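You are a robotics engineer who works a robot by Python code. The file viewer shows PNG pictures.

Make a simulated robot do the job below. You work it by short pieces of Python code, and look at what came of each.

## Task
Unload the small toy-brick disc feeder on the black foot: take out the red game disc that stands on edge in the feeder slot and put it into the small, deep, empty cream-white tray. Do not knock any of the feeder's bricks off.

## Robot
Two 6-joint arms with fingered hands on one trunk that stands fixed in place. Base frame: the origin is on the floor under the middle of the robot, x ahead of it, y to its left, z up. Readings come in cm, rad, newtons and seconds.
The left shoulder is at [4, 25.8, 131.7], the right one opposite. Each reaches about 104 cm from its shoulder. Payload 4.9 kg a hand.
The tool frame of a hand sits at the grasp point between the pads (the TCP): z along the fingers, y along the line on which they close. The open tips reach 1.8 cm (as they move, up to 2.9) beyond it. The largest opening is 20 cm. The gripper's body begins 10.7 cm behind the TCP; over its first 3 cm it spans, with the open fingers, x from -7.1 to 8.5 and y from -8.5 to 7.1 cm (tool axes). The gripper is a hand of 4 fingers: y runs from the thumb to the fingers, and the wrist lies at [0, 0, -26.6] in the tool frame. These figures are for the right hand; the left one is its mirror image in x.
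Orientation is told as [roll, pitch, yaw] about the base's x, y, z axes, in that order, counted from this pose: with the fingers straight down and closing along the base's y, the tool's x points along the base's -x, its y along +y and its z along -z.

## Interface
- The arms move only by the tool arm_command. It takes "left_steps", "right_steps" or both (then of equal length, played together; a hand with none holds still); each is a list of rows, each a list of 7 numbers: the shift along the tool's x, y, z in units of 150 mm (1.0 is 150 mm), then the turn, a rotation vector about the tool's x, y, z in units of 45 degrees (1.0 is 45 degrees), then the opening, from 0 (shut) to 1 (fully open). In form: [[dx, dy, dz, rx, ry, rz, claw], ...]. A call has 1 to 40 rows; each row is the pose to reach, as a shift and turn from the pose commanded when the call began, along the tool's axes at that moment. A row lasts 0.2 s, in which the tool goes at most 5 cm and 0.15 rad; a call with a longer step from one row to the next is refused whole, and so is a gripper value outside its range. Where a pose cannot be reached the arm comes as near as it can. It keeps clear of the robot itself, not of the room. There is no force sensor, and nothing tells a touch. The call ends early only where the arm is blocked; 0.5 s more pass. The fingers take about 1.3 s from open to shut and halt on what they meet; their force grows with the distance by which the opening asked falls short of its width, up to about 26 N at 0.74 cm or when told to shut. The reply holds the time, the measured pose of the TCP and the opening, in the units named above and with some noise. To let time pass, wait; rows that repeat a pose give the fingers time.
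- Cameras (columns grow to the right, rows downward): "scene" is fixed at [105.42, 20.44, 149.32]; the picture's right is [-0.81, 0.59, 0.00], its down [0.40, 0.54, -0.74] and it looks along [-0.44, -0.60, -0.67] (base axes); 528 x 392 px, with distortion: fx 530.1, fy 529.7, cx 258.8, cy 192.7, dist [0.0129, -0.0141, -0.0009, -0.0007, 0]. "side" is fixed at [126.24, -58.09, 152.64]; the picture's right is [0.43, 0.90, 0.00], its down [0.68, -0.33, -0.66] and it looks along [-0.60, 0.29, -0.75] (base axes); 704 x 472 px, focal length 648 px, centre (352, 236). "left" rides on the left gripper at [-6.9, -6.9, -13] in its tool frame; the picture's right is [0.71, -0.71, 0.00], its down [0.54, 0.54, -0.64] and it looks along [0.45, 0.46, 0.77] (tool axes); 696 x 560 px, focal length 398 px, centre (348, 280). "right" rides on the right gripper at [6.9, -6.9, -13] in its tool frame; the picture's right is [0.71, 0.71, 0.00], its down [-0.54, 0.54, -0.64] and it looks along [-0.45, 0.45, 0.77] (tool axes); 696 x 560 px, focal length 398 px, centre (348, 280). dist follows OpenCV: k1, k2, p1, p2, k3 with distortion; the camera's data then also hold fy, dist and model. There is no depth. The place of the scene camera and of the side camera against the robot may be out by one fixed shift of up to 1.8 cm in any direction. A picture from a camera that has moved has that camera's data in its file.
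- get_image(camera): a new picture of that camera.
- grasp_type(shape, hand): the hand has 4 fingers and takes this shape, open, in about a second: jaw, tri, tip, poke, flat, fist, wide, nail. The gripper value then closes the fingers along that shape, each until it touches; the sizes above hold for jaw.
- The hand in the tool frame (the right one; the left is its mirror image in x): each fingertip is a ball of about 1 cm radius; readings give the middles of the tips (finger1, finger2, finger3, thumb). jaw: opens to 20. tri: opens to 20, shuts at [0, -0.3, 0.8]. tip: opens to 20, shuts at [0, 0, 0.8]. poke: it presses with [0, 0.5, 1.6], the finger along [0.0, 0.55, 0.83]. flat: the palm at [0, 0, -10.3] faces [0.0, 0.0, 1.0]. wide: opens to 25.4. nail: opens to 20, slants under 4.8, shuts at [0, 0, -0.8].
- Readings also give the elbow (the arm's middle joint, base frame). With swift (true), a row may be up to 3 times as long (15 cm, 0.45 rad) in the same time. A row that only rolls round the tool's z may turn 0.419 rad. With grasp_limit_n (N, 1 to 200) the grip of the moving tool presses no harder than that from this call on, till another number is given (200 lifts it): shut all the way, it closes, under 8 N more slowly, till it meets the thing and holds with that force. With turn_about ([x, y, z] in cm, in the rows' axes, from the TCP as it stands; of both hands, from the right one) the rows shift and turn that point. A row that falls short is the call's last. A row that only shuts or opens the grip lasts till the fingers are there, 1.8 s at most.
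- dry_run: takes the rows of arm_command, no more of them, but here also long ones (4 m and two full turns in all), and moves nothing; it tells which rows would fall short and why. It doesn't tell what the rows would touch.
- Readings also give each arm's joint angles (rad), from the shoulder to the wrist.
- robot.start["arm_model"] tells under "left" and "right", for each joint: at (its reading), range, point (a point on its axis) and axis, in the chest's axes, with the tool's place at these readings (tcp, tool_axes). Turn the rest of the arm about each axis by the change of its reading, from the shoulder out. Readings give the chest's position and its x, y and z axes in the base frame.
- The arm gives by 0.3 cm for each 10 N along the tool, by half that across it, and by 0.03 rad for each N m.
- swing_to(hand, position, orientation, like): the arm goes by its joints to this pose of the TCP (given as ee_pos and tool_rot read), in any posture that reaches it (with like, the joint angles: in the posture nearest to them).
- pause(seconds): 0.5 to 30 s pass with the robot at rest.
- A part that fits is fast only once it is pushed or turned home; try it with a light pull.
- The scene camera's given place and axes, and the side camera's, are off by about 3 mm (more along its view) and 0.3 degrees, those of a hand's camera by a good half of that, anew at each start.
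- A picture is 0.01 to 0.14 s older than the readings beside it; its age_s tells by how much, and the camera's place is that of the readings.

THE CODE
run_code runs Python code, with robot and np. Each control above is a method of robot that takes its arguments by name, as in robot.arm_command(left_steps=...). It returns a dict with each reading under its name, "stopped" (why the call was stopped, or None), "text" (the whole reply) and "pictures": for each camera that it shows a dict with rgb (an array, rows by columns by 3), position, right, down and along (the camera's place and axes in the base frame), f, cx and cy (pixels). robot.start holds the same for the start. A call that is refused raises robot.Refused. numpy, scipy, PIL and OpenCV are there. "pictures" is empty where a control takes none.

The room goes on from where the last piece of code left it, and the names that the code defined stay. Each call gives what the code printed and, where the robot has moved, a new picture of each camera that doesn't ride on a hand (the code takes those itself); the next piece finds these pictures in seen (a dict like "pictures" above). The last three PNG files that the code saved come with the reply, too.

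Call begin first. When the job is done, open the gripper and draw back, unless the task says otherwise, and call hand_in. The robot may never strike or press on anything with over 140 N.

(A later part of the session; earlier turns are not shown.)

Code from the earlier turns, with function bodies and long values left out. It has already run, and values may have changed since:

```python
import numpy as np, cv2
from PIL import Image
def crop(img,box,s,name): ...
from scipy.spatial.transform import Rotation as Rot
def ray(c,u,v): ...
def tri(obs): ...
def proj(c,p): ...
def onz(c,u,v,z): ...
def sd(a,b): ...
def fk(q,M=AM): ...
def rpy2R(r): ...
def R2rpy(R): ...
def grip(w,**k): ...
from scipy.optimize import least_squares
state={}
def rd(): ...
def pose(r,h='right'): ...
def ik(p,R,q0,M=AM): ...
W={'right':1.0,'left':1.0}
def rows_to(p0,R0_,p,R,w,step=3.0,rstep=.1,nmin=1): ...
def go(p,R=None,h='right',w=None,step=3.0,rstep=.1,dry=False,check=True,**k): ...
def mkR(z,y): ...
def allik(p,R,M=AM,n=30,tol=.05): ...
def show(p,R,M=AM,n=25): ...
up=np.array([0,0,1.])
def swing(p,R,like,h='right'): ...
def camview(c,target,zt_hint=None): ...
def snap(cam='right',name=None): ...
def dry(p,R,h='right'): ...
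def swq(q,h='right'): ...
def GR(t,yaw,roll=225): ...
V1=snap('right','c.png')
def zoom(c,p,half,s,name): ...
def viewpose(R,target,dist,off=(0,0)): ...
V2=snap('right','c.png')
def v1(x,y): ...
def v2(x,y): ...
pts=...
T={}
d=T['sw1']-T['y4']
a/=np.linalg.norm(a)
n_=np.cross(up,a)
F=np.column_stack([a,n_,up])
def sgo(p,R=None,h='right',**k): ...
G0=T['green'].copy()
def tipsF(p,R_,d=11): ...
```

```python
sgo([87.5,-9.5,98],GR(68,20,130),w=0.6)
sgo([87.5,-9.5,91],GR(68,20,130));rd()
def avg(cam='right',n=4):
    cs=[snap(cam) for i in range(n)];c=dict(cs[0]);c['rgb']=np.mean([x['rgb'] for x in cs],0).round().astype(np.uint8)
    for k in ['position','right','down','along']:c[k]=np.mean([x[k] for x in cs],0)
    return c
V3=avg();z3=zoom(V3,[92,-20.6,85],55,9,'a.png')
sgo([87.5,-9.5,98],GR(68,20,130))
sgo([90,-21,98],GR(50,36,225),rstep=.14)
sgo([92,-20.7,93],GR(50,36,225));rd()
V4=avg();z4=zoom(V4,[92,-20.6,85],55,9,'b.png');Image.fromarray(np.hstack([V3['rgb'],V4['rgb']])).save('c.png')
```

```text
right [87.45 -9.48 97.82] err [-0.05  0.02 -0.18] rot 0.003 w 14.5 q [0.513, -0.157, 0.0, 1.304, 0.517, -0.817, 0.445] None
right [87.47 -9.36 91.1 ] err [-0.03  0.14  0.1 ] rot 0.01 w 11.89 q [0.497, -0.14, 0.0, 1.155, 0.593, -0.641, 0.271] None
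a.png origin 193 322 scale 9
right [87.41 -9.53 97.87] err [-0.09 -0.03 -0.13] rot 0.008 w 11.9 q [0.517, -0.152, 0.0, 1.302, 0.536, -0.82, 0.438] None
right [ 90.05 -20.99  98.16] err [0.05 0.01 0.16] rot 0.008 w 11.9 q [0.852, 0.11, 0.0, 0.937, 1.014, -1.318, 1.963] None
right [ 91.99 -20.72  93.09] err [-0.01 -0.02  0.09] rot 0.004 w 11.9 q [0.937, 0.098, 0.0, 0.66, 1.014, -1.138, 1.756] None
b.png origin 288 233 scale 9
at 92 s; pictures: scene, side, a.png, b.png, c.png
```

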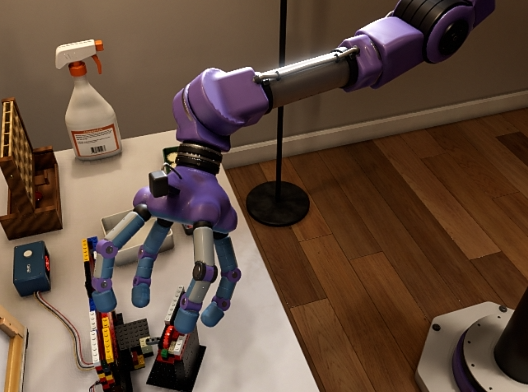

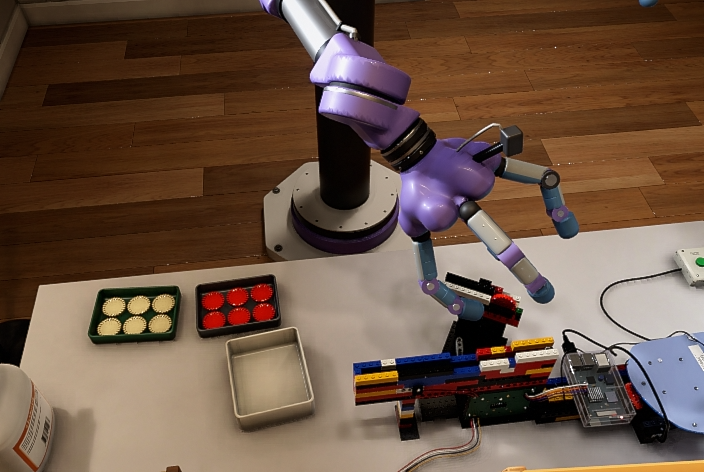

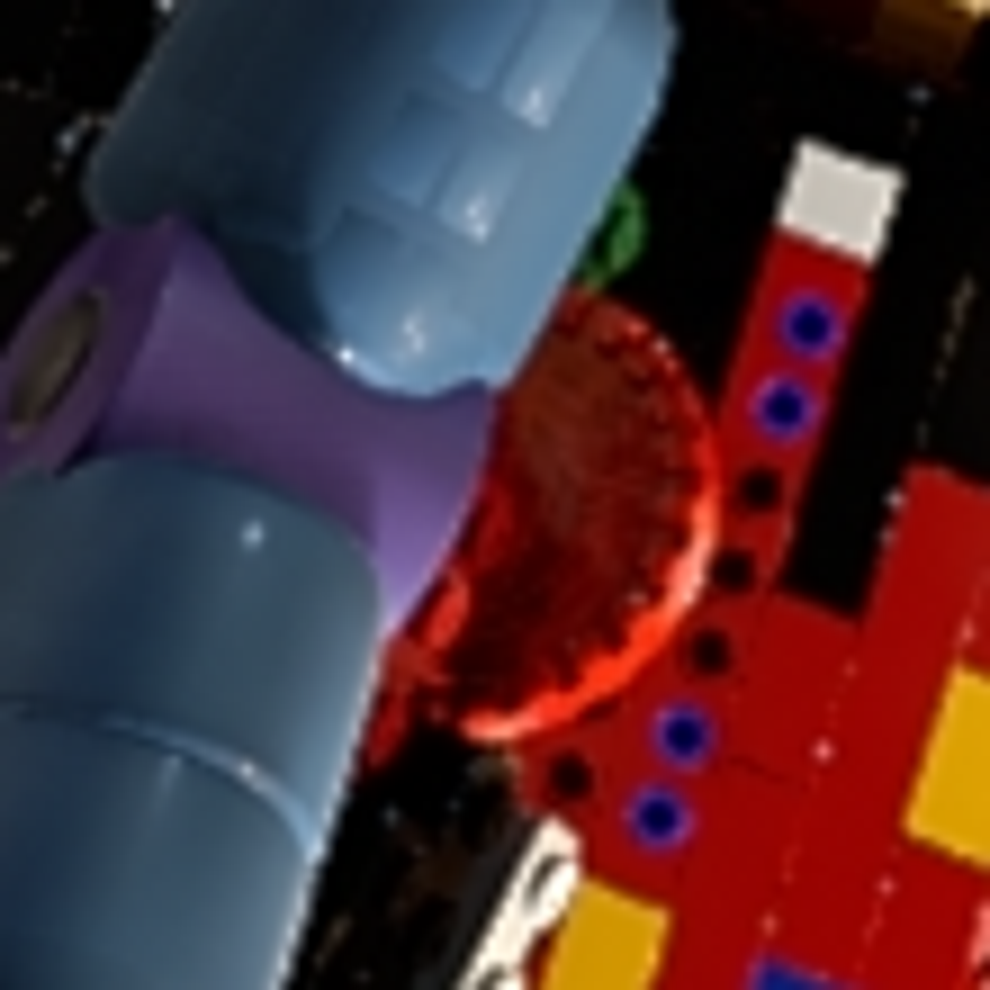

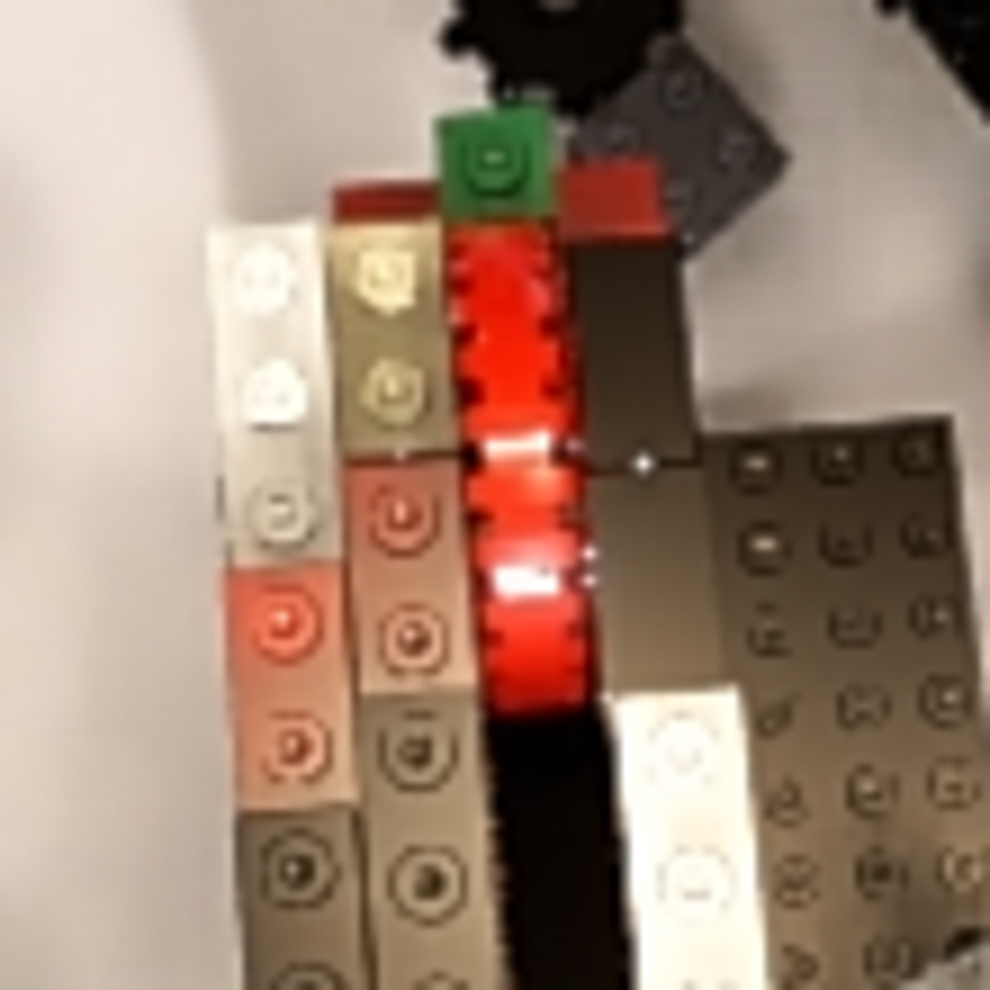

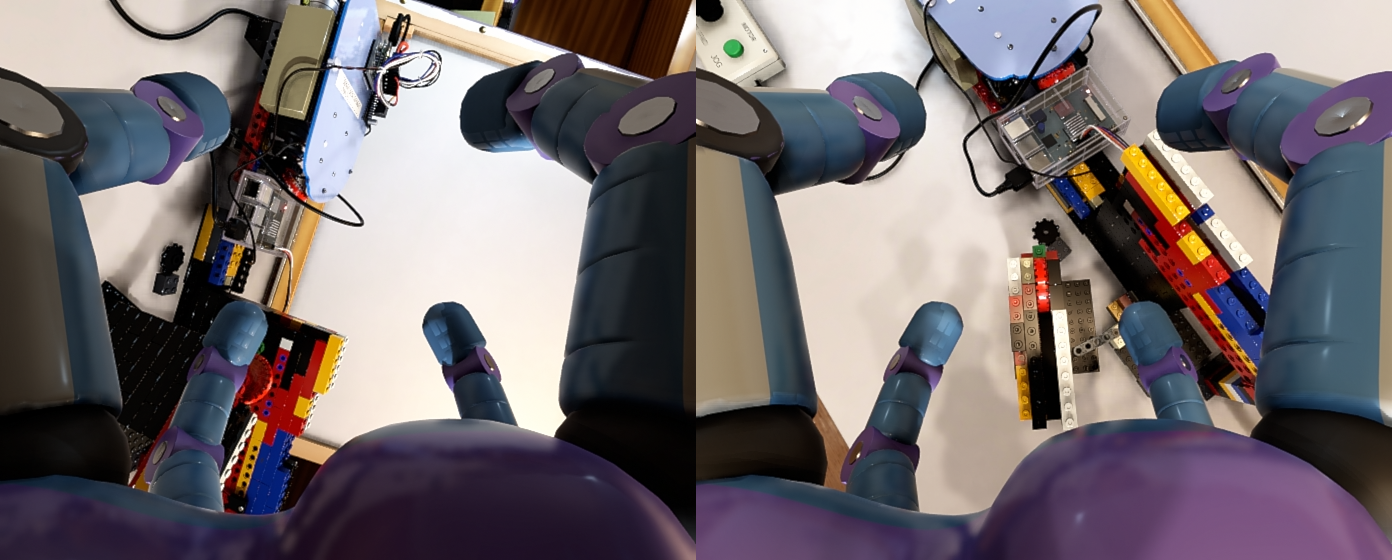

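```python
def v3(x,y):return (V3,193+x/9,322+y/9)
def v4(x,y):return (V4,288+x/9,233+y/9)
p4=dict(green=(494,160),wlo=(683,748),sw1=(265,276),sw2=(275,395),sw3=(281,514),tan1=(387,272),tan2=(393,391),ri1=(403,515),ro1=(286,622))
p3=dict(green=(627,235),wlo=(549,878))
T2={}
for k in p4:
    o=[v1(*pts[k][0]),v2(*pts[k][1]),v4(*p4[k])]+([v3(*p3[k])] if k in p3 else [])
    T2[k],e=tri(o);print(k,T2[k],(T2[k]-G0)@F,e)
# disc fit
sil={'V3':[v3(*p) for p in [(590,290),(640,315),(690,370),(712,430),(720,500),(712,570),(690,620),(640,675),(580,715),(510,740)]],
     'V2':[v2(*p) for p in [(690,312),(725,345),(745,400),(742,450),(720,500),(690,530),(660,541)]]}
for k,o in sil.items():
    for nn in [-.4]:
        Q=[]
        for c,u,v in o:
            oo,d=ray(c,u,v);oo=(oo-G0)@F;d=d@F;q=oo+d*(nn-oo[1])/d[1];Q.append(q[[0,2]])
        Q=np.array(Q);s=least_squares(lambda x:np.linalg.norm(Q-x[:2],axis=1)-x[2],[-2,0,1.6]);print(k,s.x,'top',s.x[1]+s.x[2],s.fun)
for xy in [(500,228),(535,715),(470,500),(585,500)]:
    for z in [85.2,86.7]:print(xy,z,(onz(*v4(*xy),z)-G0)@F)
print((V4['position']-G0)@F,(V3['position']-G0)@F)
```

```text
green [ 93.88 -19.16  84.91] [-0.07 -0.09 -0.21] [0.17, 0.08, 0.01, 0.23]
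wlo [ 91.23 -22.58  86.31] [-4.3  -0.95  1.19] [0.15, 0.12, 0.04, 0.23]
sw1 [ 92.31 -18.35  85.02] [-0.73  1.55 -0.1 ] [0.09, 0.04, 0.05]
sw2 [ 91.68 -18.89  85.1 ] [-1.56  1.56 -0.02] [0.12, 0.05, 0.08]
sw3 [ 91.04 -19.42  85.18] [-2.39  1.56  0.06] [0.14, 0.07, 0.09]
tan1 [ 92.83 -18.97  84.9 ] [-0.73  0.74 -0.22] [0.1, 0.05, 0.07]
tan2 [ 92.19 -19.51  84.96] [-1.57  0.76 -0.16] [0.1, 0.04, 0.08]
ri1 [ 91.5 -20.1  85.4] [-2.48  0.75  0.28] [0.08, 0.02, 0.1]
ro1 [ 90.45 -19.96  85.8 ] [-3.19  1.54  0.68] [0.09, 0.02, 0.09]
V3 [-2.45 -0.36  1.74] top 1.3817039788722871 [ 0.02  0.01 -0.01 -0.05 -0.03  0.03  0.05  0.02 -0.01 -0.03]
V2 [-2.24 -0.18  1.67] top 1.4850714223065213 [ 0.05 -0.07 -0.    0.04  0.02 -0.01 -0.02]
(500, 228) 85.2 [-0.61 -0.1   0.08]
(500, 228) 86.7 [-0.96 -0.08  1.58]
(535, 715) 85.2 [-3.95 -0.07  0.08]
(535, 715) 86.7 [-4.09 -0.05  1.58]
(470, 500) 85.2 [-2.47  0.25  0.08]
(470, 500) 86.7 [-2.7   0.25  1.58]
(585, 500) 85.2 [-2.53 -0.52  0.08]
(585, 500) 86.7 [-2.76 -0.48  1.58]
[-6.14  0.21 23.91] [-6.85 24.95 10.08]
at 92 s; pictures: none, as the robot has not moved
```

```python
sgo([91,-20.7,102],GR(48,34,225))
sgo([88,-22,107],GR(44,32,180))
r=robot.grasp_type(shape='tip',hand='right');W['right']=1.0
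def tp(r):
    t=np.array(r['right_fingertips']);return f"t={r['time']} w={r['right_width']} f2={t[1]} th={t[3]} f3={t[2]} f1={t[0]}"
def setw(w,n=1,**k):
    w0=W['right'];rows=[[0,0,0,0,0,0,w0+(w-w0)*(i+1)/n] for i in range(n)]
    r=robot.arm_command(right_steps=rows,**k);W['right']=w;state['r']=r;print(w,tp(r));return r
for w in [.3,.15,.1]:
    setw(w);print('    ',tp(rd()));print('    ',tp(rd()));print('    ',tp(rd()))
c=avg();Image.fromarray(c['rgb']).save('c.png')
```

```text
right [ 91.06 -20.83 101.87] err [ 0.06 -0.13 -0.13] rot 0.003 w 11.9 q [0.923, 0.096, 0.0, 0.925, 0.97, -1.395, 2.07] None
right [ 88.09 -21.97 107.08] err [0.09 0.03 0.08] rot 0.008 w 11.9 q [0.908, 0.103, 0.0, 1.122, 0.979, -1.646, 1.511] None
0.3 t=99.4 w=5.88 f2=[0.02 3.77 0.83] th=[-0.02 -4.03  0.78] f3=[-14.39  -0.06  -1.29] f1=[14.29 -0.07 -1.02]
     t=99.9 w=6.0 f2=[-0.02  3.97  0.8 ] th=[-0.02 -4.03  0.78] f3=[-14.55  -0.01  -1.28] f1=[14.68 -0.03 -1.3 ]
     t=100.4 w=6.0 f2=[-0.02  3.97  0.8 ] th=[-0.02 -4.03  0.78] f3=[-14.55  -0.01  -1.28] f1=[14.68 -0.03 -1.3 ]
     t=100.9 w=6.0 f2=[-0.02  3.97  0.8 ] th=[-0.02 -4.03  0.78] f3=[-14.55  -0.01  -1.28] f1=[14.68 -0.03 -1.3 ]
0.15 t=102.4 w=3.11 f2=[-0.02  2.32  0.64] th=[ 0.03 -2.4   0.78] f3=[-14.27   0.01  -1.15] f1=[14.68 -0.03 -1.3 ]
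     t=103.0 w=3.09 f2=[0.   2.45 0.78] th=[ 0.04 -2.49  0.79] f3=[-14.43   0.    -1.13] f1=[14.68 -0.03 -1.3 ]
     t=103.5 w=3.09 f2=[0.   2.45 0.78] th=[ 0.04 -2.49  0.79] f3=[-14.43   0.    -1.13] f1=[14.68 -0.03 -1.3 ]
     t=104.0 w=3.09 f2=[0.   2.45 0.78] th=[ 0.04 -2.49  0.79] f3=[-14.43   0.    -1.13] f1=[14.68 -0.03 -1.3 ]
0.1 t=105.0 w=2.0 f2=[-0.01  1.91  0.75] th=[-0.02 -1.93  0.81] f3=[-14.61   0.04  -1.38] f1=[14.52  0.02 -1.37]
     t=105.5 w=1.96 f2=[-0.01  1.91  0.75] th=[ 0.06 -1.94  0.77] f3=[-14.61   0.04  -1.38] f1=[14.62 -0.02 -1.28]
     t=106.0 w=1.96 f2=[-0.01  1.91  0.75] th=[ 0.06 -1.94  0.77] f3=[-14.61   0.04  -1.38] f1=[14.62 -0.02 -1.28]
     t=106.5 w=1.96 f2=[-0.01  1.91  0.75] th=[ 0.06 -1.94  0.77] f3=[-14.61   0.04  -1.38] f1=[14.62 -0.02 -1.28]
at 106 s; pictures: scene, side, c.png
```

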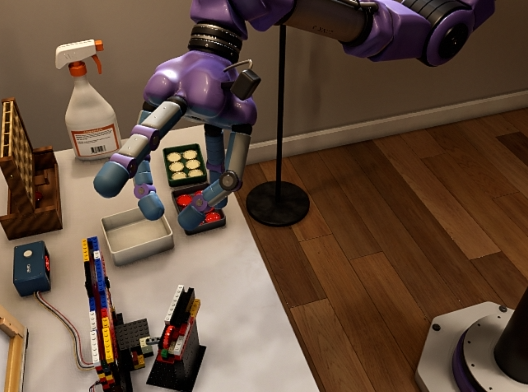

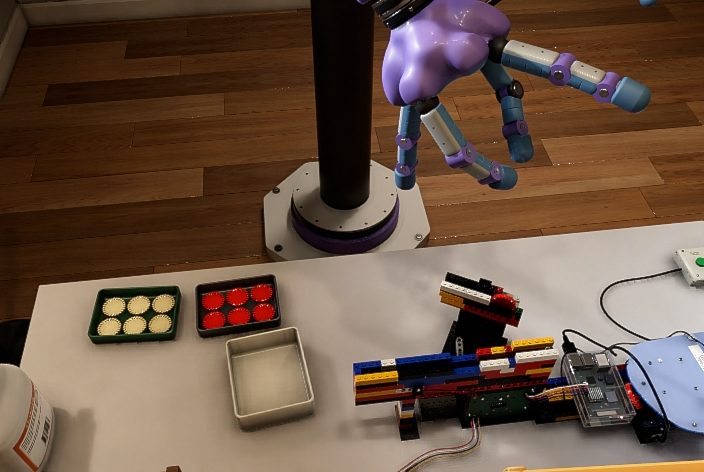

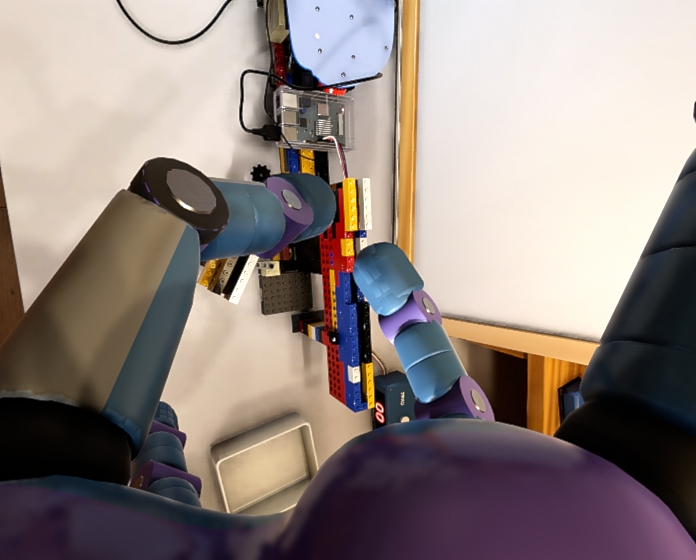

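```python
def ring(img,c,p,rad,s,x0,y0,col=(0,255,0)):
    uv=(proj(c,p)-[x0,y0])*s;dist=np.linalg.norm(p-c['position']);z=(p-c['position'])@c['along']
    cv2.circle(img,(int(uv[0]),int(uv[1])),int(rad/z*c['f']*s),col,1,cv2.LINE_AA);cv2.circle(img,(int(uv[0]),int(uv[1])),2,col,-1)
def tipsW(r):
    p,R=pose(r);return [p+R@np.array(t) for t in r['right_fingertips']]
def zim(c,p,half,s):
    u,v=proj(c,p);x0,y0=int(u-half),int(v-half)
    im=Image.fromarray(c['rgb']).crop((x0,y0,x0+2*half,y0+2*half)).resize((2*half*s,2*half*s),Image.BICUBIC)
    return np.array(im),x0,y0
OFF=np.array([1.0,-.65,.3])
def tipview(c,r,half,s,off=0):
    tw=tipsW(r);im,x0,y0=zim(c,(tw[1]+tw[3])/2-off,half,s)
    for i in (1,3):ring(im,c,tw[i]-off,1.0,s,x0,y0)
    return im
r=rd()
Image.fromarray(np.hstack([tipview(avg('side'),r,50,8,OFF),tipview(avg('scene'),r,50,8,OFF)])).save('a.png')
i1=tipview(avg(),r,100,4)
for w in [.08,.06,.04,.02]:
    setw(w,grasp_limit_n=5);print('    ',tp(rd()))
    if w==.04:i2=tipview(avg(),state['r'],100,4)
Image.fromarray(np.hstack([i1,i2])).save('b.png')
setw(0);print('    ',tp(rd()))
setw(.1);print('    ',tp(rd()))
setw(0);print('    ',tp(rd()))
setw(.1);print('    ',tp(rd()))
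```

```text
0.08 t=107.7 w=1.96 f2=[-0.07  1.29  0.53] th=[ 0.03 -1.61  0.56] f3=[-13.95  -0.04  -0.83] f1=[14.14  0.02 -0.87]
     t=108.2 w=1.86 f2=[-0.02  1.2   0.38] th=[-0.03 -1.49  0.56] f3=[-12.69  -0.01  -0.01] f1=[12.65  0.03  0.08]
0.06 t=109.7 w=1.41 f2=[-0.03  1.09  0.55] th=[-0.02 -1.33  0.56] f3=[-14.19   0.02  -0.86] f1=[14.04 -0.02 -0.81]
     t=110.2 w=1.42 f2=[-0.08  1.03  0.43] th=[-0.04 -1.26  0.53] f3=[-13.52  -0.02  -0.42] f1=[13.52 -0.01 -0.34]
0.04 t=111.5 w=0.83 f2=[0.   1.34 0.72] th=[-0.05 -1.43  0.8 ] f3=[-14.59  -0.02  -1.25] f1=[14.74  0.04 -1.37]
     t=112.0 w=0.79 f2=[0.   1.34 0.72] th=[ 0.07 -1.39  0.85] f3=[-14.57   0.06  -1.15] f1=[14.44 -0.03 -1.29]
0.02 t=112.7 w=0.58 f2=[0.06 0.97 0.59] th=[ 0.04 -0.94  0.71] f3=[-13.9    0.05  -0.75] f1=[13.73 -0.03 -0.52]
     t=113.2 w=0.41 f2=[0.02 1.18 0.76] th=[-0.03 -1.3   0.88] f3=[-14.     0.04  -0.73] f1=[14.52  0.03 -1.19]
0 t=114.0 w=0.0 f2=[-0.08  0.8   0.91] th=[ 0.03 -0.66  0.89] f3=[-14.32   0.06  -1.12] f1=[14.12  0.04 -1.02]
     t=114.7 w=0.0 f2=[-0.08  0.8   0.91] th=[ 0.03 -0.66  0.89] f3=[-13.4    0.02  -0.37] f1=[13.45 -0.01 -0.43]
0.1 t=116.2 w=1.92 f2=[0.04 1.97 0.81] th=[ 0.   -1.96  0.75] f3=[-14.6    0.01  -1.43] f1=[14.3   0.   -1.05]
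     t=116.7 w=1.92 f2=[0.04 1.97 0.81] th=[ 0.   -1.96  0.75] f3=[-14.6    0.01  -1.43] f1=[14.1  -0.01 -0.78]
0 t=117.8 w=0.02 f2=[0.   0.73 0.8 ] th=[-0.07 -0.67  0.85] f3=[-14.29   0.01  -0.99] f1=[14.28  0.   -1.05]
     t=118.3 w=0.02 f2=[0.   0.73 0.8 ] th=[-0.07 -0.67  0.85] f3=[-12.9    0.01  -0.05] f1=[13.1  -0.07 -0.13]
0.1 t=119.3 w=2.01 f2=[-0.04  1.89  0.78] th=[-0.01 -1.95  0.8 ] f3=[-14.38  -0.06  -1.09] f1=[14.6  -0.02 -1.32]
     t=119.8 w=2.02 f2=[-0.04  1.89  0.78] th=[-0.01 -1.95  0.8 ] f3=[-14.65   0.03  -1.24] f1=[14.6  -0.02 -1.32]
at 120 s; pictures: scene, side, a.png, b.png
```

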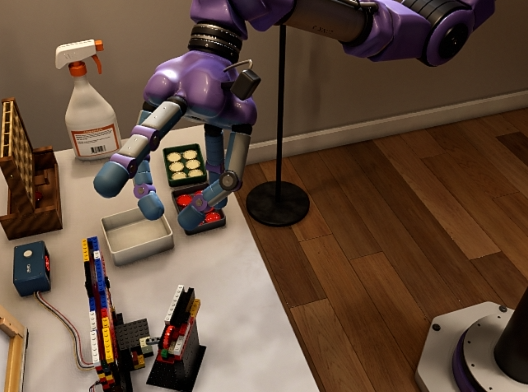

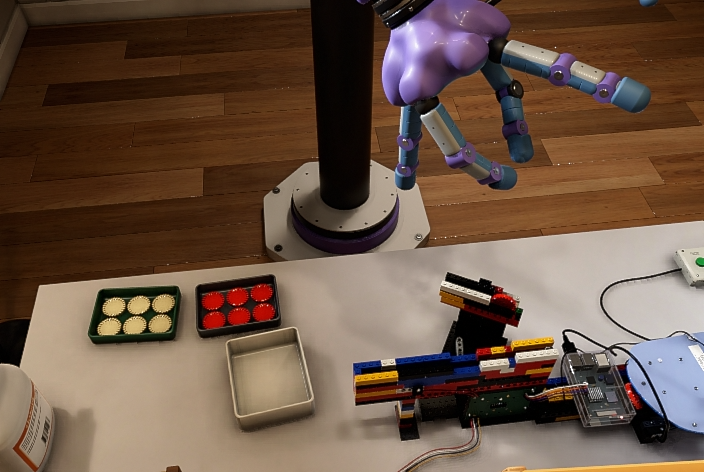

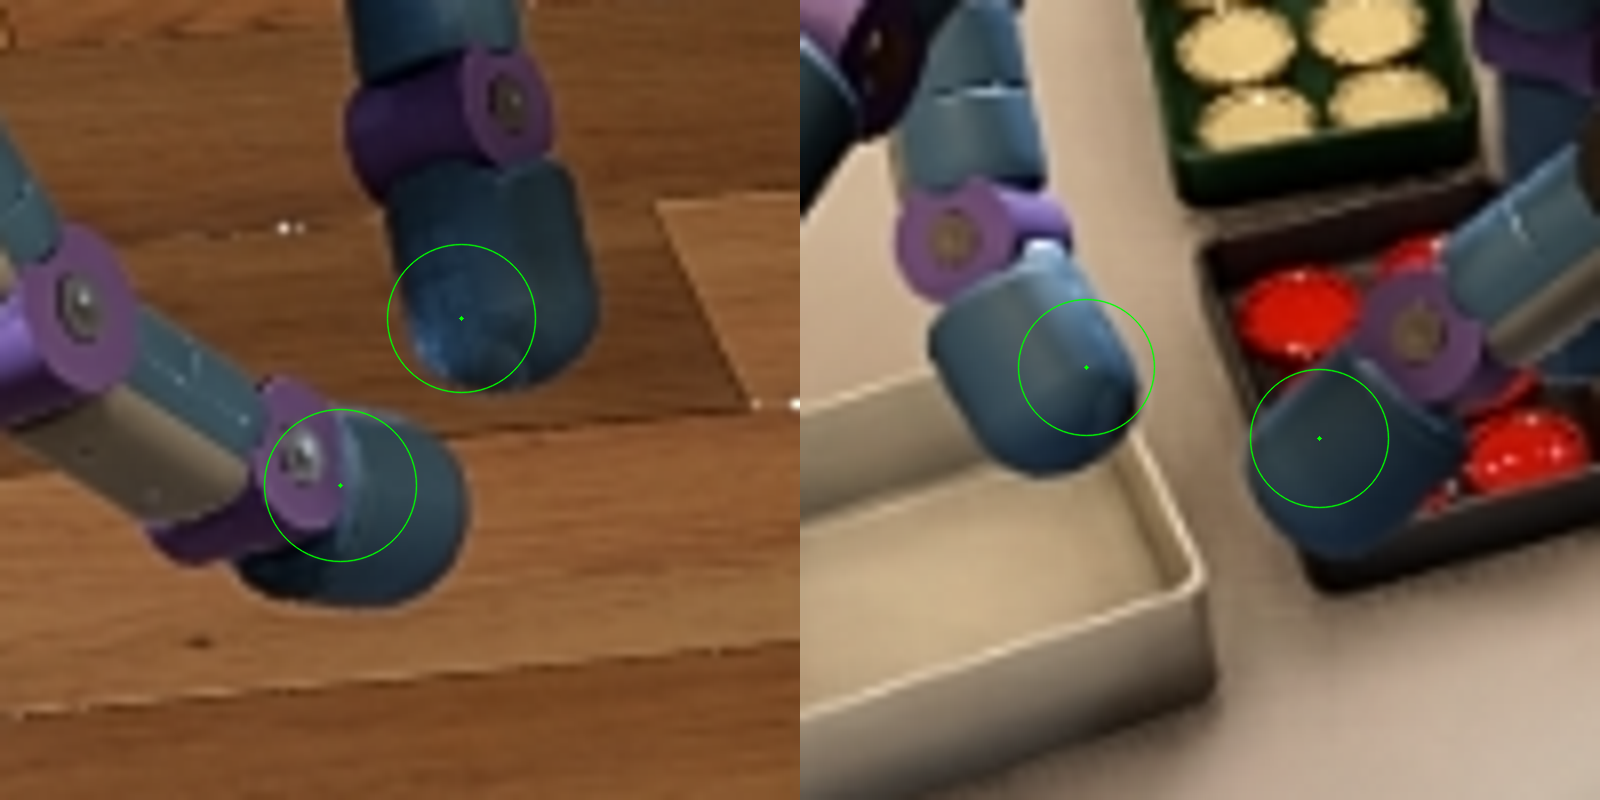

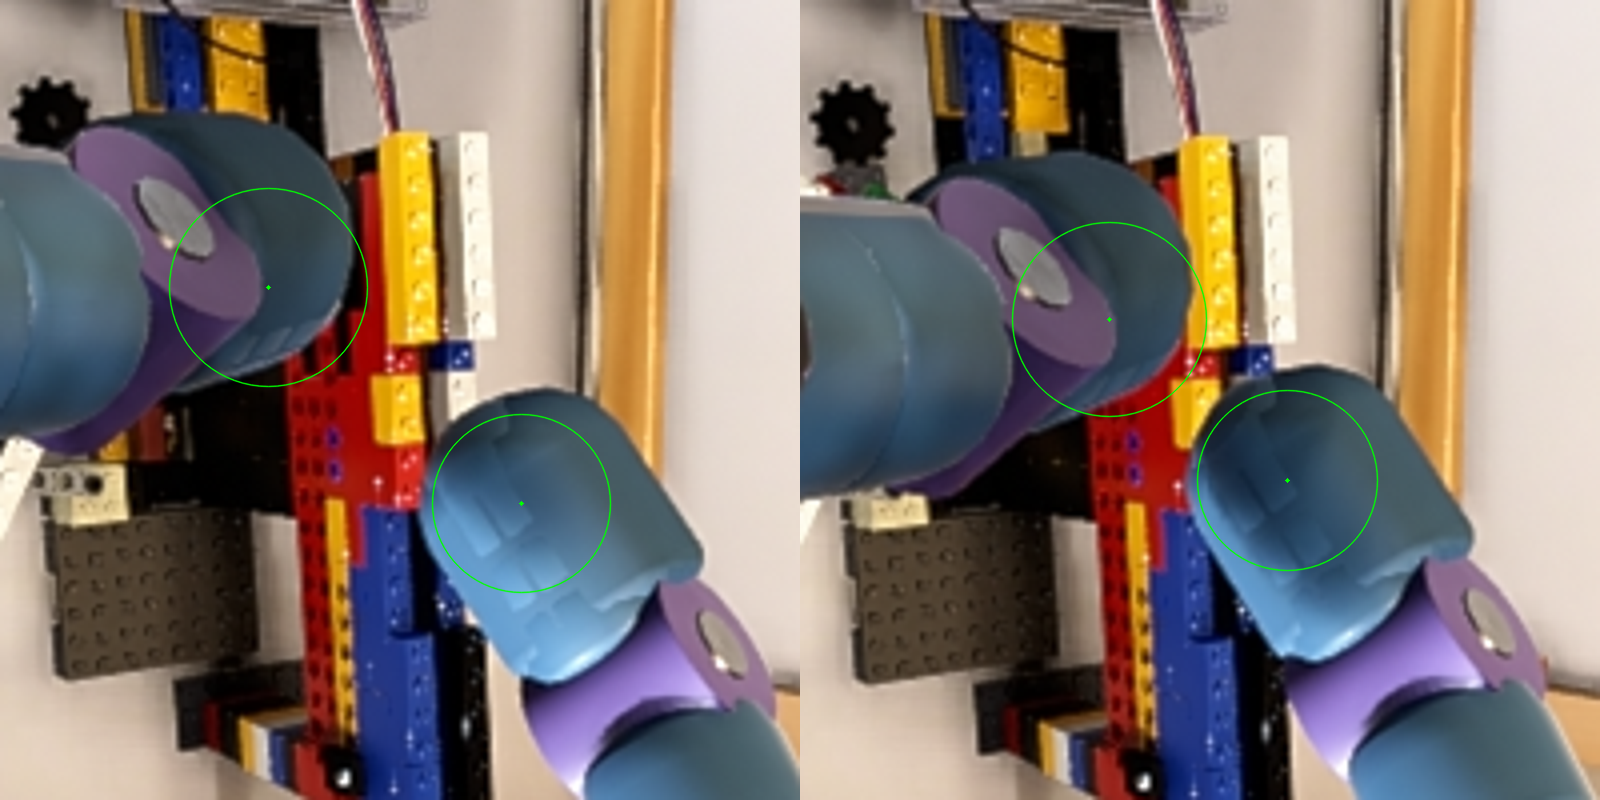

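```python
for lim,w in [(5,0),(2,0),(10,0),(5,.02)]:
    print('limit',lim)
    setw(w,grasp_limit_n=lim)
    for i in range(5):print('    ',tp(rd()))
    r=robot.pause(seconds=3);print('    ',tp(r))
    if lim==5 and w==0: Image.fromarray(snap('side')['rgb']).save('a.png')
    setw(.12);print('    ',tp(rd()));rd()
```

```text
limit 5
0 t=121.2 w=0.0 f2=[-0.02  0.76  0.85] th=[-0.04 -0.74  0.85] f3=[-14.15   0.01  -0.9 ] f1=[13.95 -0.03 -0.86]
     t=121.9 w=0.0 f2=[-0.05  0.86  0.89] th=[-0.04 -0.74  0.85] f3=[-13.27  -0.01  -0.29] f1=[13.23 -0.09 -0.15]
     t=122.8 w=0.0 f2=[-0.05  0.86  0.89] th=[-0.04 -0.74  0.85] f3=[-13.27  -0.01  -0.29] f1=[13.41 -0.03 -0.28]
     t=123.6 w=0.0 f2=[-0.05  0.86  0.89] th=[-0.04 -0.74  0.85] f3=[-13.27  -0.01  -0.29] f1=[13.34  0.02 -0.32]
     t=124.5 w=0.0 f2=[-0.05  0.86  0.89] th=[-0.04 -0.74  0.85] f3=[-13.27  -0.01  -0.29] f1=[13.34  0.02 -0.32]
     t=125.2 w=0.0 f2=[-0.05  0.86  0.89] th=[-0.04 -0.74  0.85] f3=[-13.27  -0.01  -0.29] f1=[13.34  0.02 -0.32]
     t=128.5 w=0.0 f2=[-0.05  0.86  0.89] th=[-0.04 -0.74  0.85] f3=[-13.27  -0.01  -0.29] f1=[13.34  0.02 -0.32]
0.12 t=130.5 w=2.34 f2=[0.01 2.2  0.83] th=[ 0.01 -2.19  0.88] f3=[-14.59  -0.03  -1.36] f1=[14.59  0.05 -1.26]
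     t=131.0 w=2.37 f2=[0.01 2.2  0.83] th=[ 0.01 -2.19  0.88] f3=[-14.59  -0.03  -1.36] f1=[14.59  0.05 -1.26]
limit 2
0 t=132.8 w=0.0 f2=[-0.03  1.02  0.84] th=[ 0.04 -0.73  0.77] f3=[-14.16   0.02  -0.96] f1=[14.25  0.01 -1.03]
     t=133.3 w=0.0 f2=[-0.09  1.06  0.89] th=[ 0.02 -0.66  0.87] f3=[-13.7   -0.05  -0.56] f1=[13.77  0.06 -0.64]
     t=133.8 w=0.0 f2=[-0.09  1.06  0.89] th=[ 0.02 -0.66  0.87] f3=[-13.7   -0.05  -0.56] f1=[13.55 -0.02 -0.59]
     t=134.4 w=0.0 f2=[-0.09  1.06  0.89] th=[ 0.02 -0.66  0.87] f3=[-13.7   -0.05  -0.56] f1=[13.55 -0.02 -0.59]
     t=134.9 w=0.0 f2=[-0.09  1.06  0.89] th=[ 0.02 -0.66  0.87] f3=[-13.7   -0.05  -0.56] f1=[13.55 -0.02 -0.59]
     t=135.4 w=0.0 f2=[-0.09  1.06  0.89] th=[ 0.02 -0.66  0.87] f3=[-13.7   -0.05  -0.56] f1=[13.55 -0.02 -0.59]
     t=138.4 w=0.0 f2=[-0.09  1.06  0.89] th=[ 0.02 -0.66  0.87] f3=[-13.7   -0.05  -0.56] f1=[13.55 -0.02 -0.59]
0.12 t=139.3 w=2.38 f2=[0.01 2.1  0.75] th=[-0.01 -2.16  0.8 ] f3=[-14.57  -0.03  -1.27] f1=[14.56  0.08 -1.27]
     t=139.8 w=2.39 f2=[0.01 2.1  0.75] th=[-0.01 -2.16  0.8 ] f3=[-14.57  -0.03  -1.27] f1=[14.69  0.05 -1.51]
limit 10
0 t=141.7 w=0.02 f2=[-0.1   0.72  0.78] th=[-0.01 -0.78  0.79] f3=[-14.26   0.03  -0.95] f1=[14.34  0.04 -1.1 ]
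     t=142.2 w=0.02 f2=[-0.1   0.72  0.78] th=[-0.04 -0.66  0.83] f3=[-12.95   0.01  -0.09] f1=[12.97 -0.01 -0.2 ]
     t=142.7 w=0.02 f2=[-0.1   0.72  0.78] th=[-0.04 -0.66  0.83] f3=[-11.81  -0.06   0.54] f1=[12.04 -0.07  0.37]
     t=143.2 w=0.02 f2=[-0.1   0.72  0.78] th=[-0.04 -0.66  0.83] f3=[-11.57   0.01   0.65] f1=[11.66 -0.01  0.59]
     t=143.7 w=0.02 f2=[-0.1   0.72  0.78] th=[-0.04 -0.66  0.83] f3=[-11.57   0.01   0.65] f1=[11.44 -0.05  0.57]
     t=144.2 w=0.02 f2=[-0.1   0.72  0.78] th=[-0.04 -0.66  0.83] f3=[-11.57   0.01   0.65] f1=[11.44 -0.05  0.57]
     t=147.2 w=0.02 f2=[-0.1   0.72  0.78] th=[-0.04 -0.66  0.83] f3=[-11.57   0.01   0.65] f1=[11.44 -0.05  0.57]
0.12 t=148.3 w=2.46 f2=[0.01 2.15 0.75] th=[ 0.08 -2.25  0.78] f3=[-14.68  -0.01  -1.3 ] f1=[14.7  -0.02 -1.52]
     t=148.9 w=2.46 f2=[0.01 2.15 0.75] th=[ 0.08 -2.25  0.78] f3=[-14.68  -0.01  -1.3 ] f1=[14.62  0.03 -1.3 ]
limit 5
0.02 t=150.7 w=0.41 f2=[-0.03  0.96  0.73] th=[ 0.03 -1.01  0.83] f3=[-14.2   -0.07  -1.05] f1=[14.41  0.01 -1.07]
     t=151.2 w=0.3 f2=[-0.03  1.19  0.76] th=[ 0.   -1.2   0.81] f3=[-14.28   0.06  -0.97] f1=[14.59  0.   -1.33]
     t=151.7 w=0.3 f2=[-0.03  1.19  0.76] th=[ 0.   -1.2   0.81] f3=[-14.63   0.02  -1.33] f1=[14.59  0.   -1.33]
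     t=152.2 w=0.3 f2=[-0.03  1.19  0.76] th=[ 0.   -1.2   0.81] f3=[-14.63   0.02  -1.33] f1=[14.59  0.   -1.33]
     t=152.7 w=0.3 f2=[-0.03  1.19  0.76] th=[ 0.   -1.2   0.81] f3=[-14.63   0.02  -1.33] f1=[14.59  0.   -1.33]
     t=153.2 w=0.3 f2=[-0.03  1.19  0.76] th=[ 0.   -1.2   0.81] f3=[-14.63   0.02  -1.33] f1=[14.59  0.   -1.33]
     t=156.2 w=0.3 f2=[-0.03  1.19  0.76] th=[ 0.   -1.2   0.81] f3=[-14.63   0.02  -1.33] f1=[14.59  0.   -1.33]
0.12 t=157.0 w=2.25 f2=[0.01 2.09 0.81] th=[-0.05 -2.13  0.89] f3=[-14.63   0.02  -1.33] f1=[14.59  0.   -1.33]
     t=157.5 w=2.25 f2=[0.01 2.09 0.81] th=[-0.05 -2.13  0.89] f3=[-14.63   0.02  -1.33] f1=[14.59  0.   -1.33]
at 158 s; pictures: scene, side, a.png
```

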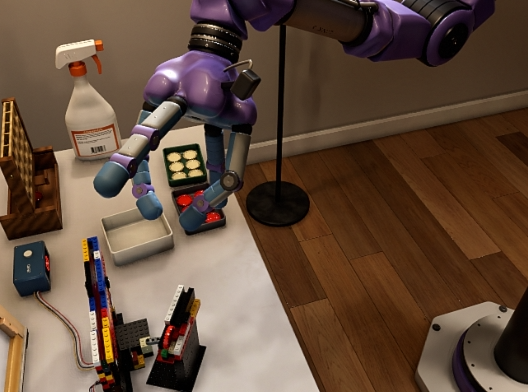

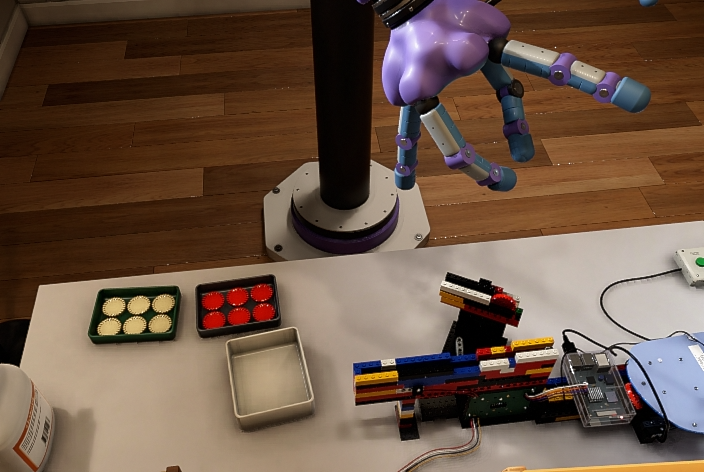

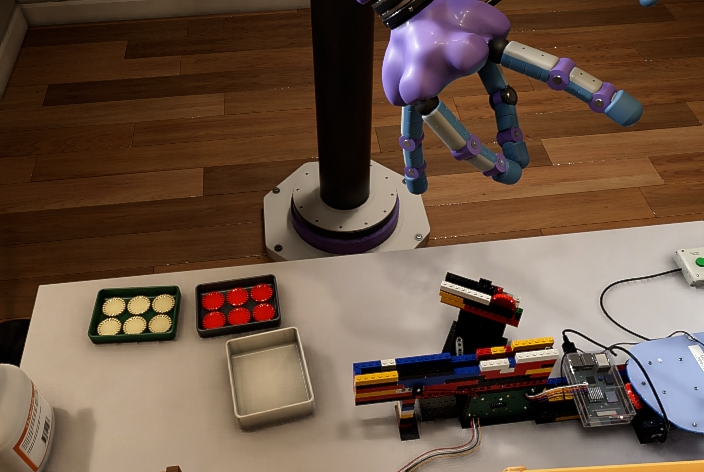

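```python
SH=np.array([4,-25.81,131.7])
Pg=G0+F@np.array([-1.8,-.12,1.35]);print(Pg,np.degrees(np.arctan2(a[1],a[0])))
q0=state['r']['right_joint angles']
for t in [36,40,44,48]:
  for yaw in [28,31,34]:
    for roll in [180,174,186]:
      R_=GR(t,yaw,roll);p=Pg-.8*R_[:,2];wd=np.linalg.norm(p-26.57*R_[:,2]-SH)
      if wd>77.25 or wd<76.2:continue
      q,e=ik(p,R_,q0)
      yl=-R_[:,1]@F
      f3=(p+R_@[-13.4,0,-.35]-G0)@F
      print(t,yaw,roll,'wd %.2f'%wd,'q4 %.2f'%q[3],'left dir',yl,'mis %.1f'%np.degrees(np.arccos(yl[1])),'f3',f3,q)
```

```text
[ 92.59 -20.32  86.47] 40.6513956309103
40 28 180 wd 77.03 q4 0.36 left dir [ 0.22  0.98 -0.  ] mis 12.7 f3 [-12.54   2.29  -6.38] [ 1.06  0.04  0.    0.36  0.72 -0.99  1.11]
40 28 174 wd 77.03 q4 0.36 left dir [ 0.14  0.99 -0.07] mis 8.9 f3 [-12.79   0.91  -6.34] [ 1.06  0.04  0.    0.36  0.72 -0.99  1.01]
40 28 186 wd 77.03 q4 0.36 left dir [0.3  0.95 0.07] mis 17.7 f3 [-12.18   3.64  -6.34] [ 1.06  0.04  0.    0.36  0.72 -0.99  1.22]
44 28 180 wd 76.28 q4 0.51 left dir [ 0.22  0.98 -0.  ] mis 12.7 f3 [-11.98   2.17  -7.13] [ 0.97  0.05  0.    0.51  0.78 -0.98  1.09]
44 28 174 wd 76.28 q4 0.51 left dir [ 0.14  0.99 -0.07] mis 9.3 f3 [-12.24   0.79  -7.08] [ 0.97  0.05  0.    0.51  0.78 -0.98  0.99]
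44 28 186 wd 76.28 q4 0.51 left dir [0.29 0.95 0.07] mis 17.5 f3 [-11.63   3.52  -7.08] [ 0.97  0.05  0.    0.51  0.78 -0.98  1.2 ]
44 31 180 wd 76.79 q4 0.42 left dir [ 0.17  0.99 -0.  ] mis 9.7 f3 [-12.09   1.63  -7.13] [ 1.01  0.06  0.    0.42  0.84 -0.98  0.99]
44 31 174 wd 76.79 q4 0.42 left dir [ 0.09  0.99 -0.07] mis 6.8 f3 [-12.27   0.24  -7.08] [ 1.01  0.06  0.    0.42  0.84 -0.98  0.89]
44 31 186 wd 76.79 q4 0.42 left dir [0.24 0.97 0.07] mis 14.6 f3 [-11.8    3.    -7.08] [ 1.01  0.06  0.    0.42  0.84 -0.98  1.09]
48 31 180 wd 76.23 q4 0.52 left dir [ 0.17  0.99 -0.  ] mis 9.7 f3 [-11.48   1.53  -7.84] [ 0.94  0.07  0.    0.52  0.91 -0.95  0.95]
48 31 174 wd 76.23 q4 0.52 left dir [ 0.1   0.99 -0.08] mis 7.2 f3 [-11.67   0.14  -7.78] [ 0.94  0.07  0.    0.52  0.91 -0.95  0.84]
48 31 186 wd 76.23 q4 0.52 left dir [0.24 0.97 0.08] mis 14.4 f3 [-11.2    2.9   -7.78] [ 0.94  0.07  0.    0.52  0.91 -0.95  1.05]
48 34 180 wd 76.83 q4 0.41 left dir [ 0.12  0.99 -0.  ] mis 6.7 f3 [-11.55   1.02  -7.84] [ 1.    0.08  0.    0.41  0.98 -0.95  0.83]
48 34 174 wd 76.83 q4 0.41 left dir [ 0.05  1.   -0.08] mis 5.2 f3 [-11.67  -0.38  -7.78] [ 1.    0.08  0.    0.41  0.98 -0.95  0.73]
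48 34 186 wd 76.83 q4 0.41 left dir [0.18 0.98 0.08] mis 11.6 f3 [-11.34   2.4   -7.78] [ 1.    0.08  0.    0.41  0.98 -0.95  0.94]
at 158 s; pictures: none, as the robot has not moved
```

```python
print('foot',[(onz(*v2(*xy),74.3)-G0)@F for xy in [(120,232),(42,695)]],[(onz(*v1(*xy),74.3)-G0)@F for xy in [(412,484),(783,380),(917,797),(530,908)]])
AL=robot.start['arm_model']['left']
ql=np.array(state['r']['left_joint angles']);print(ql)
def leftpose(C,tgt,phi,off):
    v=np.array(tgt)-C;v=v/np.linalg.norm(v)
    e1=np.cross(up,v);e1/=np.linalg.norm(e1);e2=np.cross(v,e1)
    u=np.cos(np.radians(phi))*e1+np.sin(np.radians(phi))*e2   # direction from camera to tool axis
    z=v*np.cos(np.radians(off))-u*np.sin(np.radians(off));w=v*np.sin(np.radians(off))+u*np.cos(np.radians(off))
    s=np.cross(z,w);x=(w-s)/2**.5;y=(w+s)/2**.5
    R=np.column_stack([x,y,z]);return C-R@[-6.9,-6.9,-13],R
cands=[]
for C in [[82,4,88],[85,6,88],[80,2,88]]:
  for phi in [90,120,150]:
    for off in [15,22]:
        p,R_=leftpose(np.array(C,float),Pg,phi,off)
        wd=np.linalg.norm(p-26.57*R_[:,2]-[4,25.81,131.7])
        if wd<77:
            s=allik(p,R_,AL,12)
            print(C,phi,off,p,R_[:,2],'wd %.1f'%wd,s,dry(p,R_,'left')[:150])
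```

```text
foot [array([ -0.45,   2.96, -10.82]), array([ -8.18,   2.9 , -10.82])] [array([ -0.23,   2.71, -10.82]), array([ -0.21,  -4.37, -10.82]), array([ -8.21,  -4.42, -10.82]), array([ -8.2 ,   2.7 , -10.82])]
[ 0.56  0.07  0.    1.87  0.93 -2.33  2.05]
[82, 4, 88] 120 15 [ 85.35 -11.29  92.37] [ 0.5  -0.82 -0.28] wd 76.8 [array([ 0.91, -0.21,  0.  ,  0.42, -2.13,  0.94, -0.06]), array([ 0.91, -0.21,  0.  ,  0.42,  1.51, -0.94, -2.7 ])] left hand would fall short: row 1 (row 1: joint 6 at its end (1 is at the shoulder); short by 30.4 cm and 2.112 rad; another posture of the arm reache
[82, 4, 88] 120 22 [ 86.43 -11.4   90.71] [ 0.53 -0.76 -0.38] wd 76.9 [array([ 0.93, -0.23,  0.  ,  0.4 ,  1.32, -0.84, -2.61]), array([ 0.93, -0.23,  0.  ,  0.4 , -2.26,  0.84,  0.1 ])] left hand would fall short: row 1 (row 1: joint 6 at its end (1 is at the shoulder); short by 30.6 cm and 2.077 rad; another posture of the arm reache
[82, 4, 88] 150 15 [ 83.27 -12.06  90.16] [ 0.59 -0.79 -0.18] wd 75.4 [array([ 0.72, -0.24,  0.  ,  0.62, -2.01,  0.84, -0.62]), array([ 0.72, -0.24,  0.  ,  0.63,  1.56, -0.84,  2.96])] left hand would fall short: row 1 (row 1: joint 6 at its end (1 is at the shoulder); short by 19.9 cm and 1.204 rad; another posture of the arm reache
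[82, 4, 88] 150 22 [ 84.99 -11.93  89.18] [ 0.66 -0.71 -0.24] wd 75.4 [array([ 0.72, -0.27,  0.  ,  0.63, -2.08,  0.68, -0.49])] left hand would fall short: row 1 (row 1: joint 6 at its end (1 is at the shoulder); short by 19.5 cm and 1.169 rad; another posture of the arm reache
[80, 2, 88] 120 15 [ 84.91 -12.88  92.34] [ 0.58 -0.76 -0.28] wd 75.1 [array([ 0.77, -0.26,  0.  ,  0.65, -2.26,  0.83,  0.16]), array([ 0.77, -0.26,  0.  ,  0.65,  1.31, -0.83, -2.55])] left hand would fall short: row 1 (row 1: the arm would meet the robot's body; short by 39.1 cm and 2.635 rad; another posture of the arm reaches the 
[80, 2, 88] 120 22 [ 85.99 -12.87  90.68] [ 0.61 -0.7  -0.38] wd 75.5 [array([ 0.8 , -0.28,  0.  ,  0.61, -2.44,  0.75,  0.33]), array([ 0.8 , -0.28,  0.  ,  0.61,  1.09, -0.75, -2.42])] left hand would fall short: row 1 (row 1: the arm would meet the robot's body; short by 39.4 cm and 2.601 rad; another posture of the arm reaches the 
[80, 2, 88] 150 15 [ 82.91 -13.85  90.13] [ 0.67 -0.72 -0.19] wd 74.2 [array([ 0.63, -0.3 ,  0.  ,  0.74, -2.08,  0.69, -0.49])] left hand would fall short: row 1 (row 1: joint 6 at its end (1 is at the shoulder); short by 21.2 cm and 1.257 rad; no clear posture reaches the last
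[80, 2, 88] 150 22 [ 84.61 -13.54  89.15] [ 0.73 -0.64 -0.24] wd 74.5 [array([ 0.65, -0.33,  0.  ,  0.72, -2.17,  0.54, -0.35])] left hand would fall short: row 1 (row 1: joint 6 at its end (1 is at the shoulder); short by 20.8 cm and 1.239 rad; no clear posture reaches the last
at 158 s; pictures: scene, side
```

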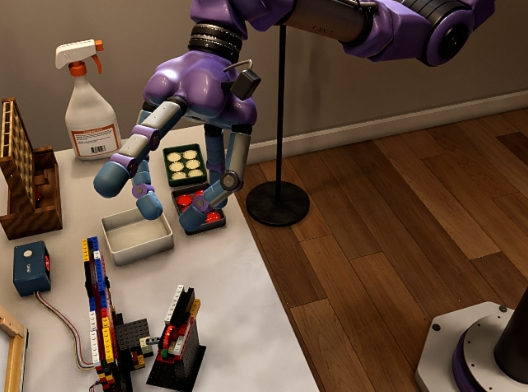

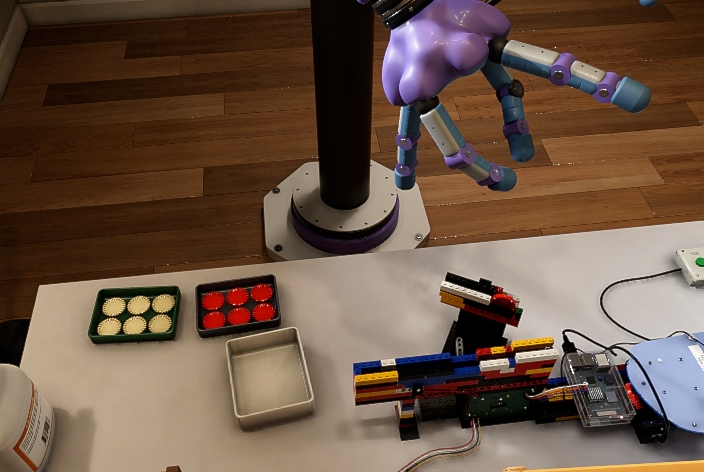

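```python
for C in [[85,11,88],[83,10,88],[87,13,88]]:
  for phi in [110,140,170]:
    for off in [22]:
        p,R_=leftpose(np.array(C,float),Pg,phi,off)
        wd=np.linalg.norm(p-26.57*R_[:,2]-[4,25.81,131.7])
        if wd<77:
            s=allik(p,R_,AL,12)
            print(C,phi,off,p,R_[:,2],'wd %.1f'%wd,s,dry(p,R_,'left')[:120])
Image.fromarray(snap('left')['rgb']).save('a.png')
```

```text
[83, 10, 88] 140 22 [84.72 -6.05 89.93] [ 0.55 -0.79 -0.29] wd 75.2 [array([ 0.76, -0.15,  0.  ,  0.64, -2.18,  0.96, -0.35]), array([ 0.76, -0.15,  0.  ,  0.64,  1.47, -0.96, -2.98])] left hand would fall short: row 1 (row 1: joint 6 at its end (1 is at the shoulder); short by 22.3 cm and 1.536 rad; ano
[83, 10, 88] 170 22 [83.82 -6.23 87.97] [ 0.63 -0.77 -0.11] wd 76.0 [array([ 0.71, -0.16,  0.  ,  0.54, -1.75,  0.87, -1.2 ])] every row is in reach
at 158 s; pictures: scene, side, a.png
```

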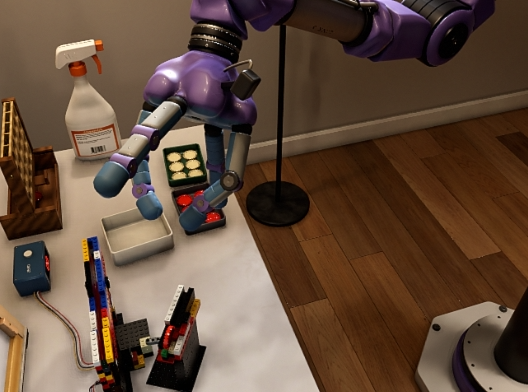

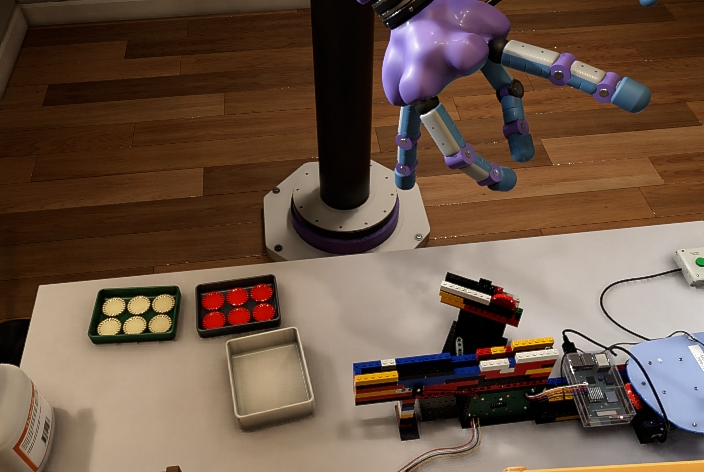

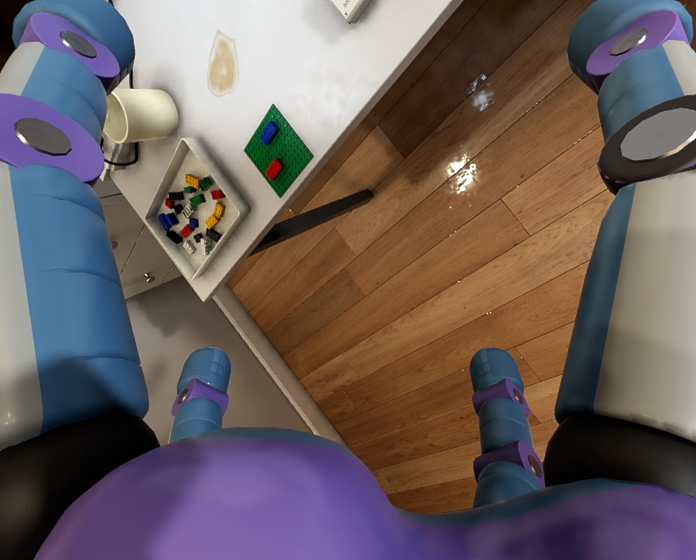

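```python
state['r']=robot.grasp_type(shape='fist',hand='left');rd()
pL,RL=leftpose(np.array([82,12,88.]),Pg,172,22);print(pL)
pl,Rl=pose(state['r'],'left')
way=pL+[-4,6,12]
q=ql.copy()
rv=Rot.from_matrix(Rl.T@RL).as_rotvec()
for s in np.linspace(0,1,9):
    q,e=ik(pl+(way-pl)*s,Rl@Rot.from_rotvec(rv*s).as_matrix(),q,AL);print(q,round(e,2))
for s in np.linspace(0,1,4):
    q,e=ik(way+(pL-way)*s,RL,q,AL);print(q,round(e,2))
go(way,RL,h='left',dry=True)
```

```text
[82.96 -4.23 87.88]
[ 0.56  0.07  0.    1.87  0.93 -2.32  2.05] 0.0
[ 0.62  0.09  0.    1.76  1.13 -2.36  2.37] 0.0
[ 0.65  0.11  0.    1.66  1.28 -2.29  2.6 ] 0.0
[ 0.65  0.12  0.    1.57  1.36 -2.14  2.76] 0.0
[ 0.63  0.12  0.    1.5   1.42 -1.95  2.86] 0.0
[ 0.59  0.11  0.    1.45  1.46 -1.73  2.94] 0.0
[ 0.53  0.07  0.    1.41  1.48 -1.51  3.  ] 0.0
[ 0.47  0.01  0.    1.35  1.51 -1.26  3.  ] 0.35
[ 0.42 -0.07  0.    1.3   1.55 -1.03  3.  ] 0.36
[ 0.42 -0.07  0.    1.3   1.55 -1.03  3.  ] 0.36
[ 0.46 -0.1   0.    1.15  1.58 -0.98  2.87] 0.0
[ 0.53 -0.12  0.    0.95  1.67 -0.93  2.68] 0.0
[ 0.64 -0.14  0.    0.65  1.84 -0.89  2.41] 0.0
every row is in reach
left fingertips at the last pose, as now bent (base frame): [[72.1, 8.7, 101.7], [78.4, 6.7, 100.7], [76.2, 7.1, 99.1], [73.6, 8.6, 100.6]]
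at 160 s; pictures: scene, side
```

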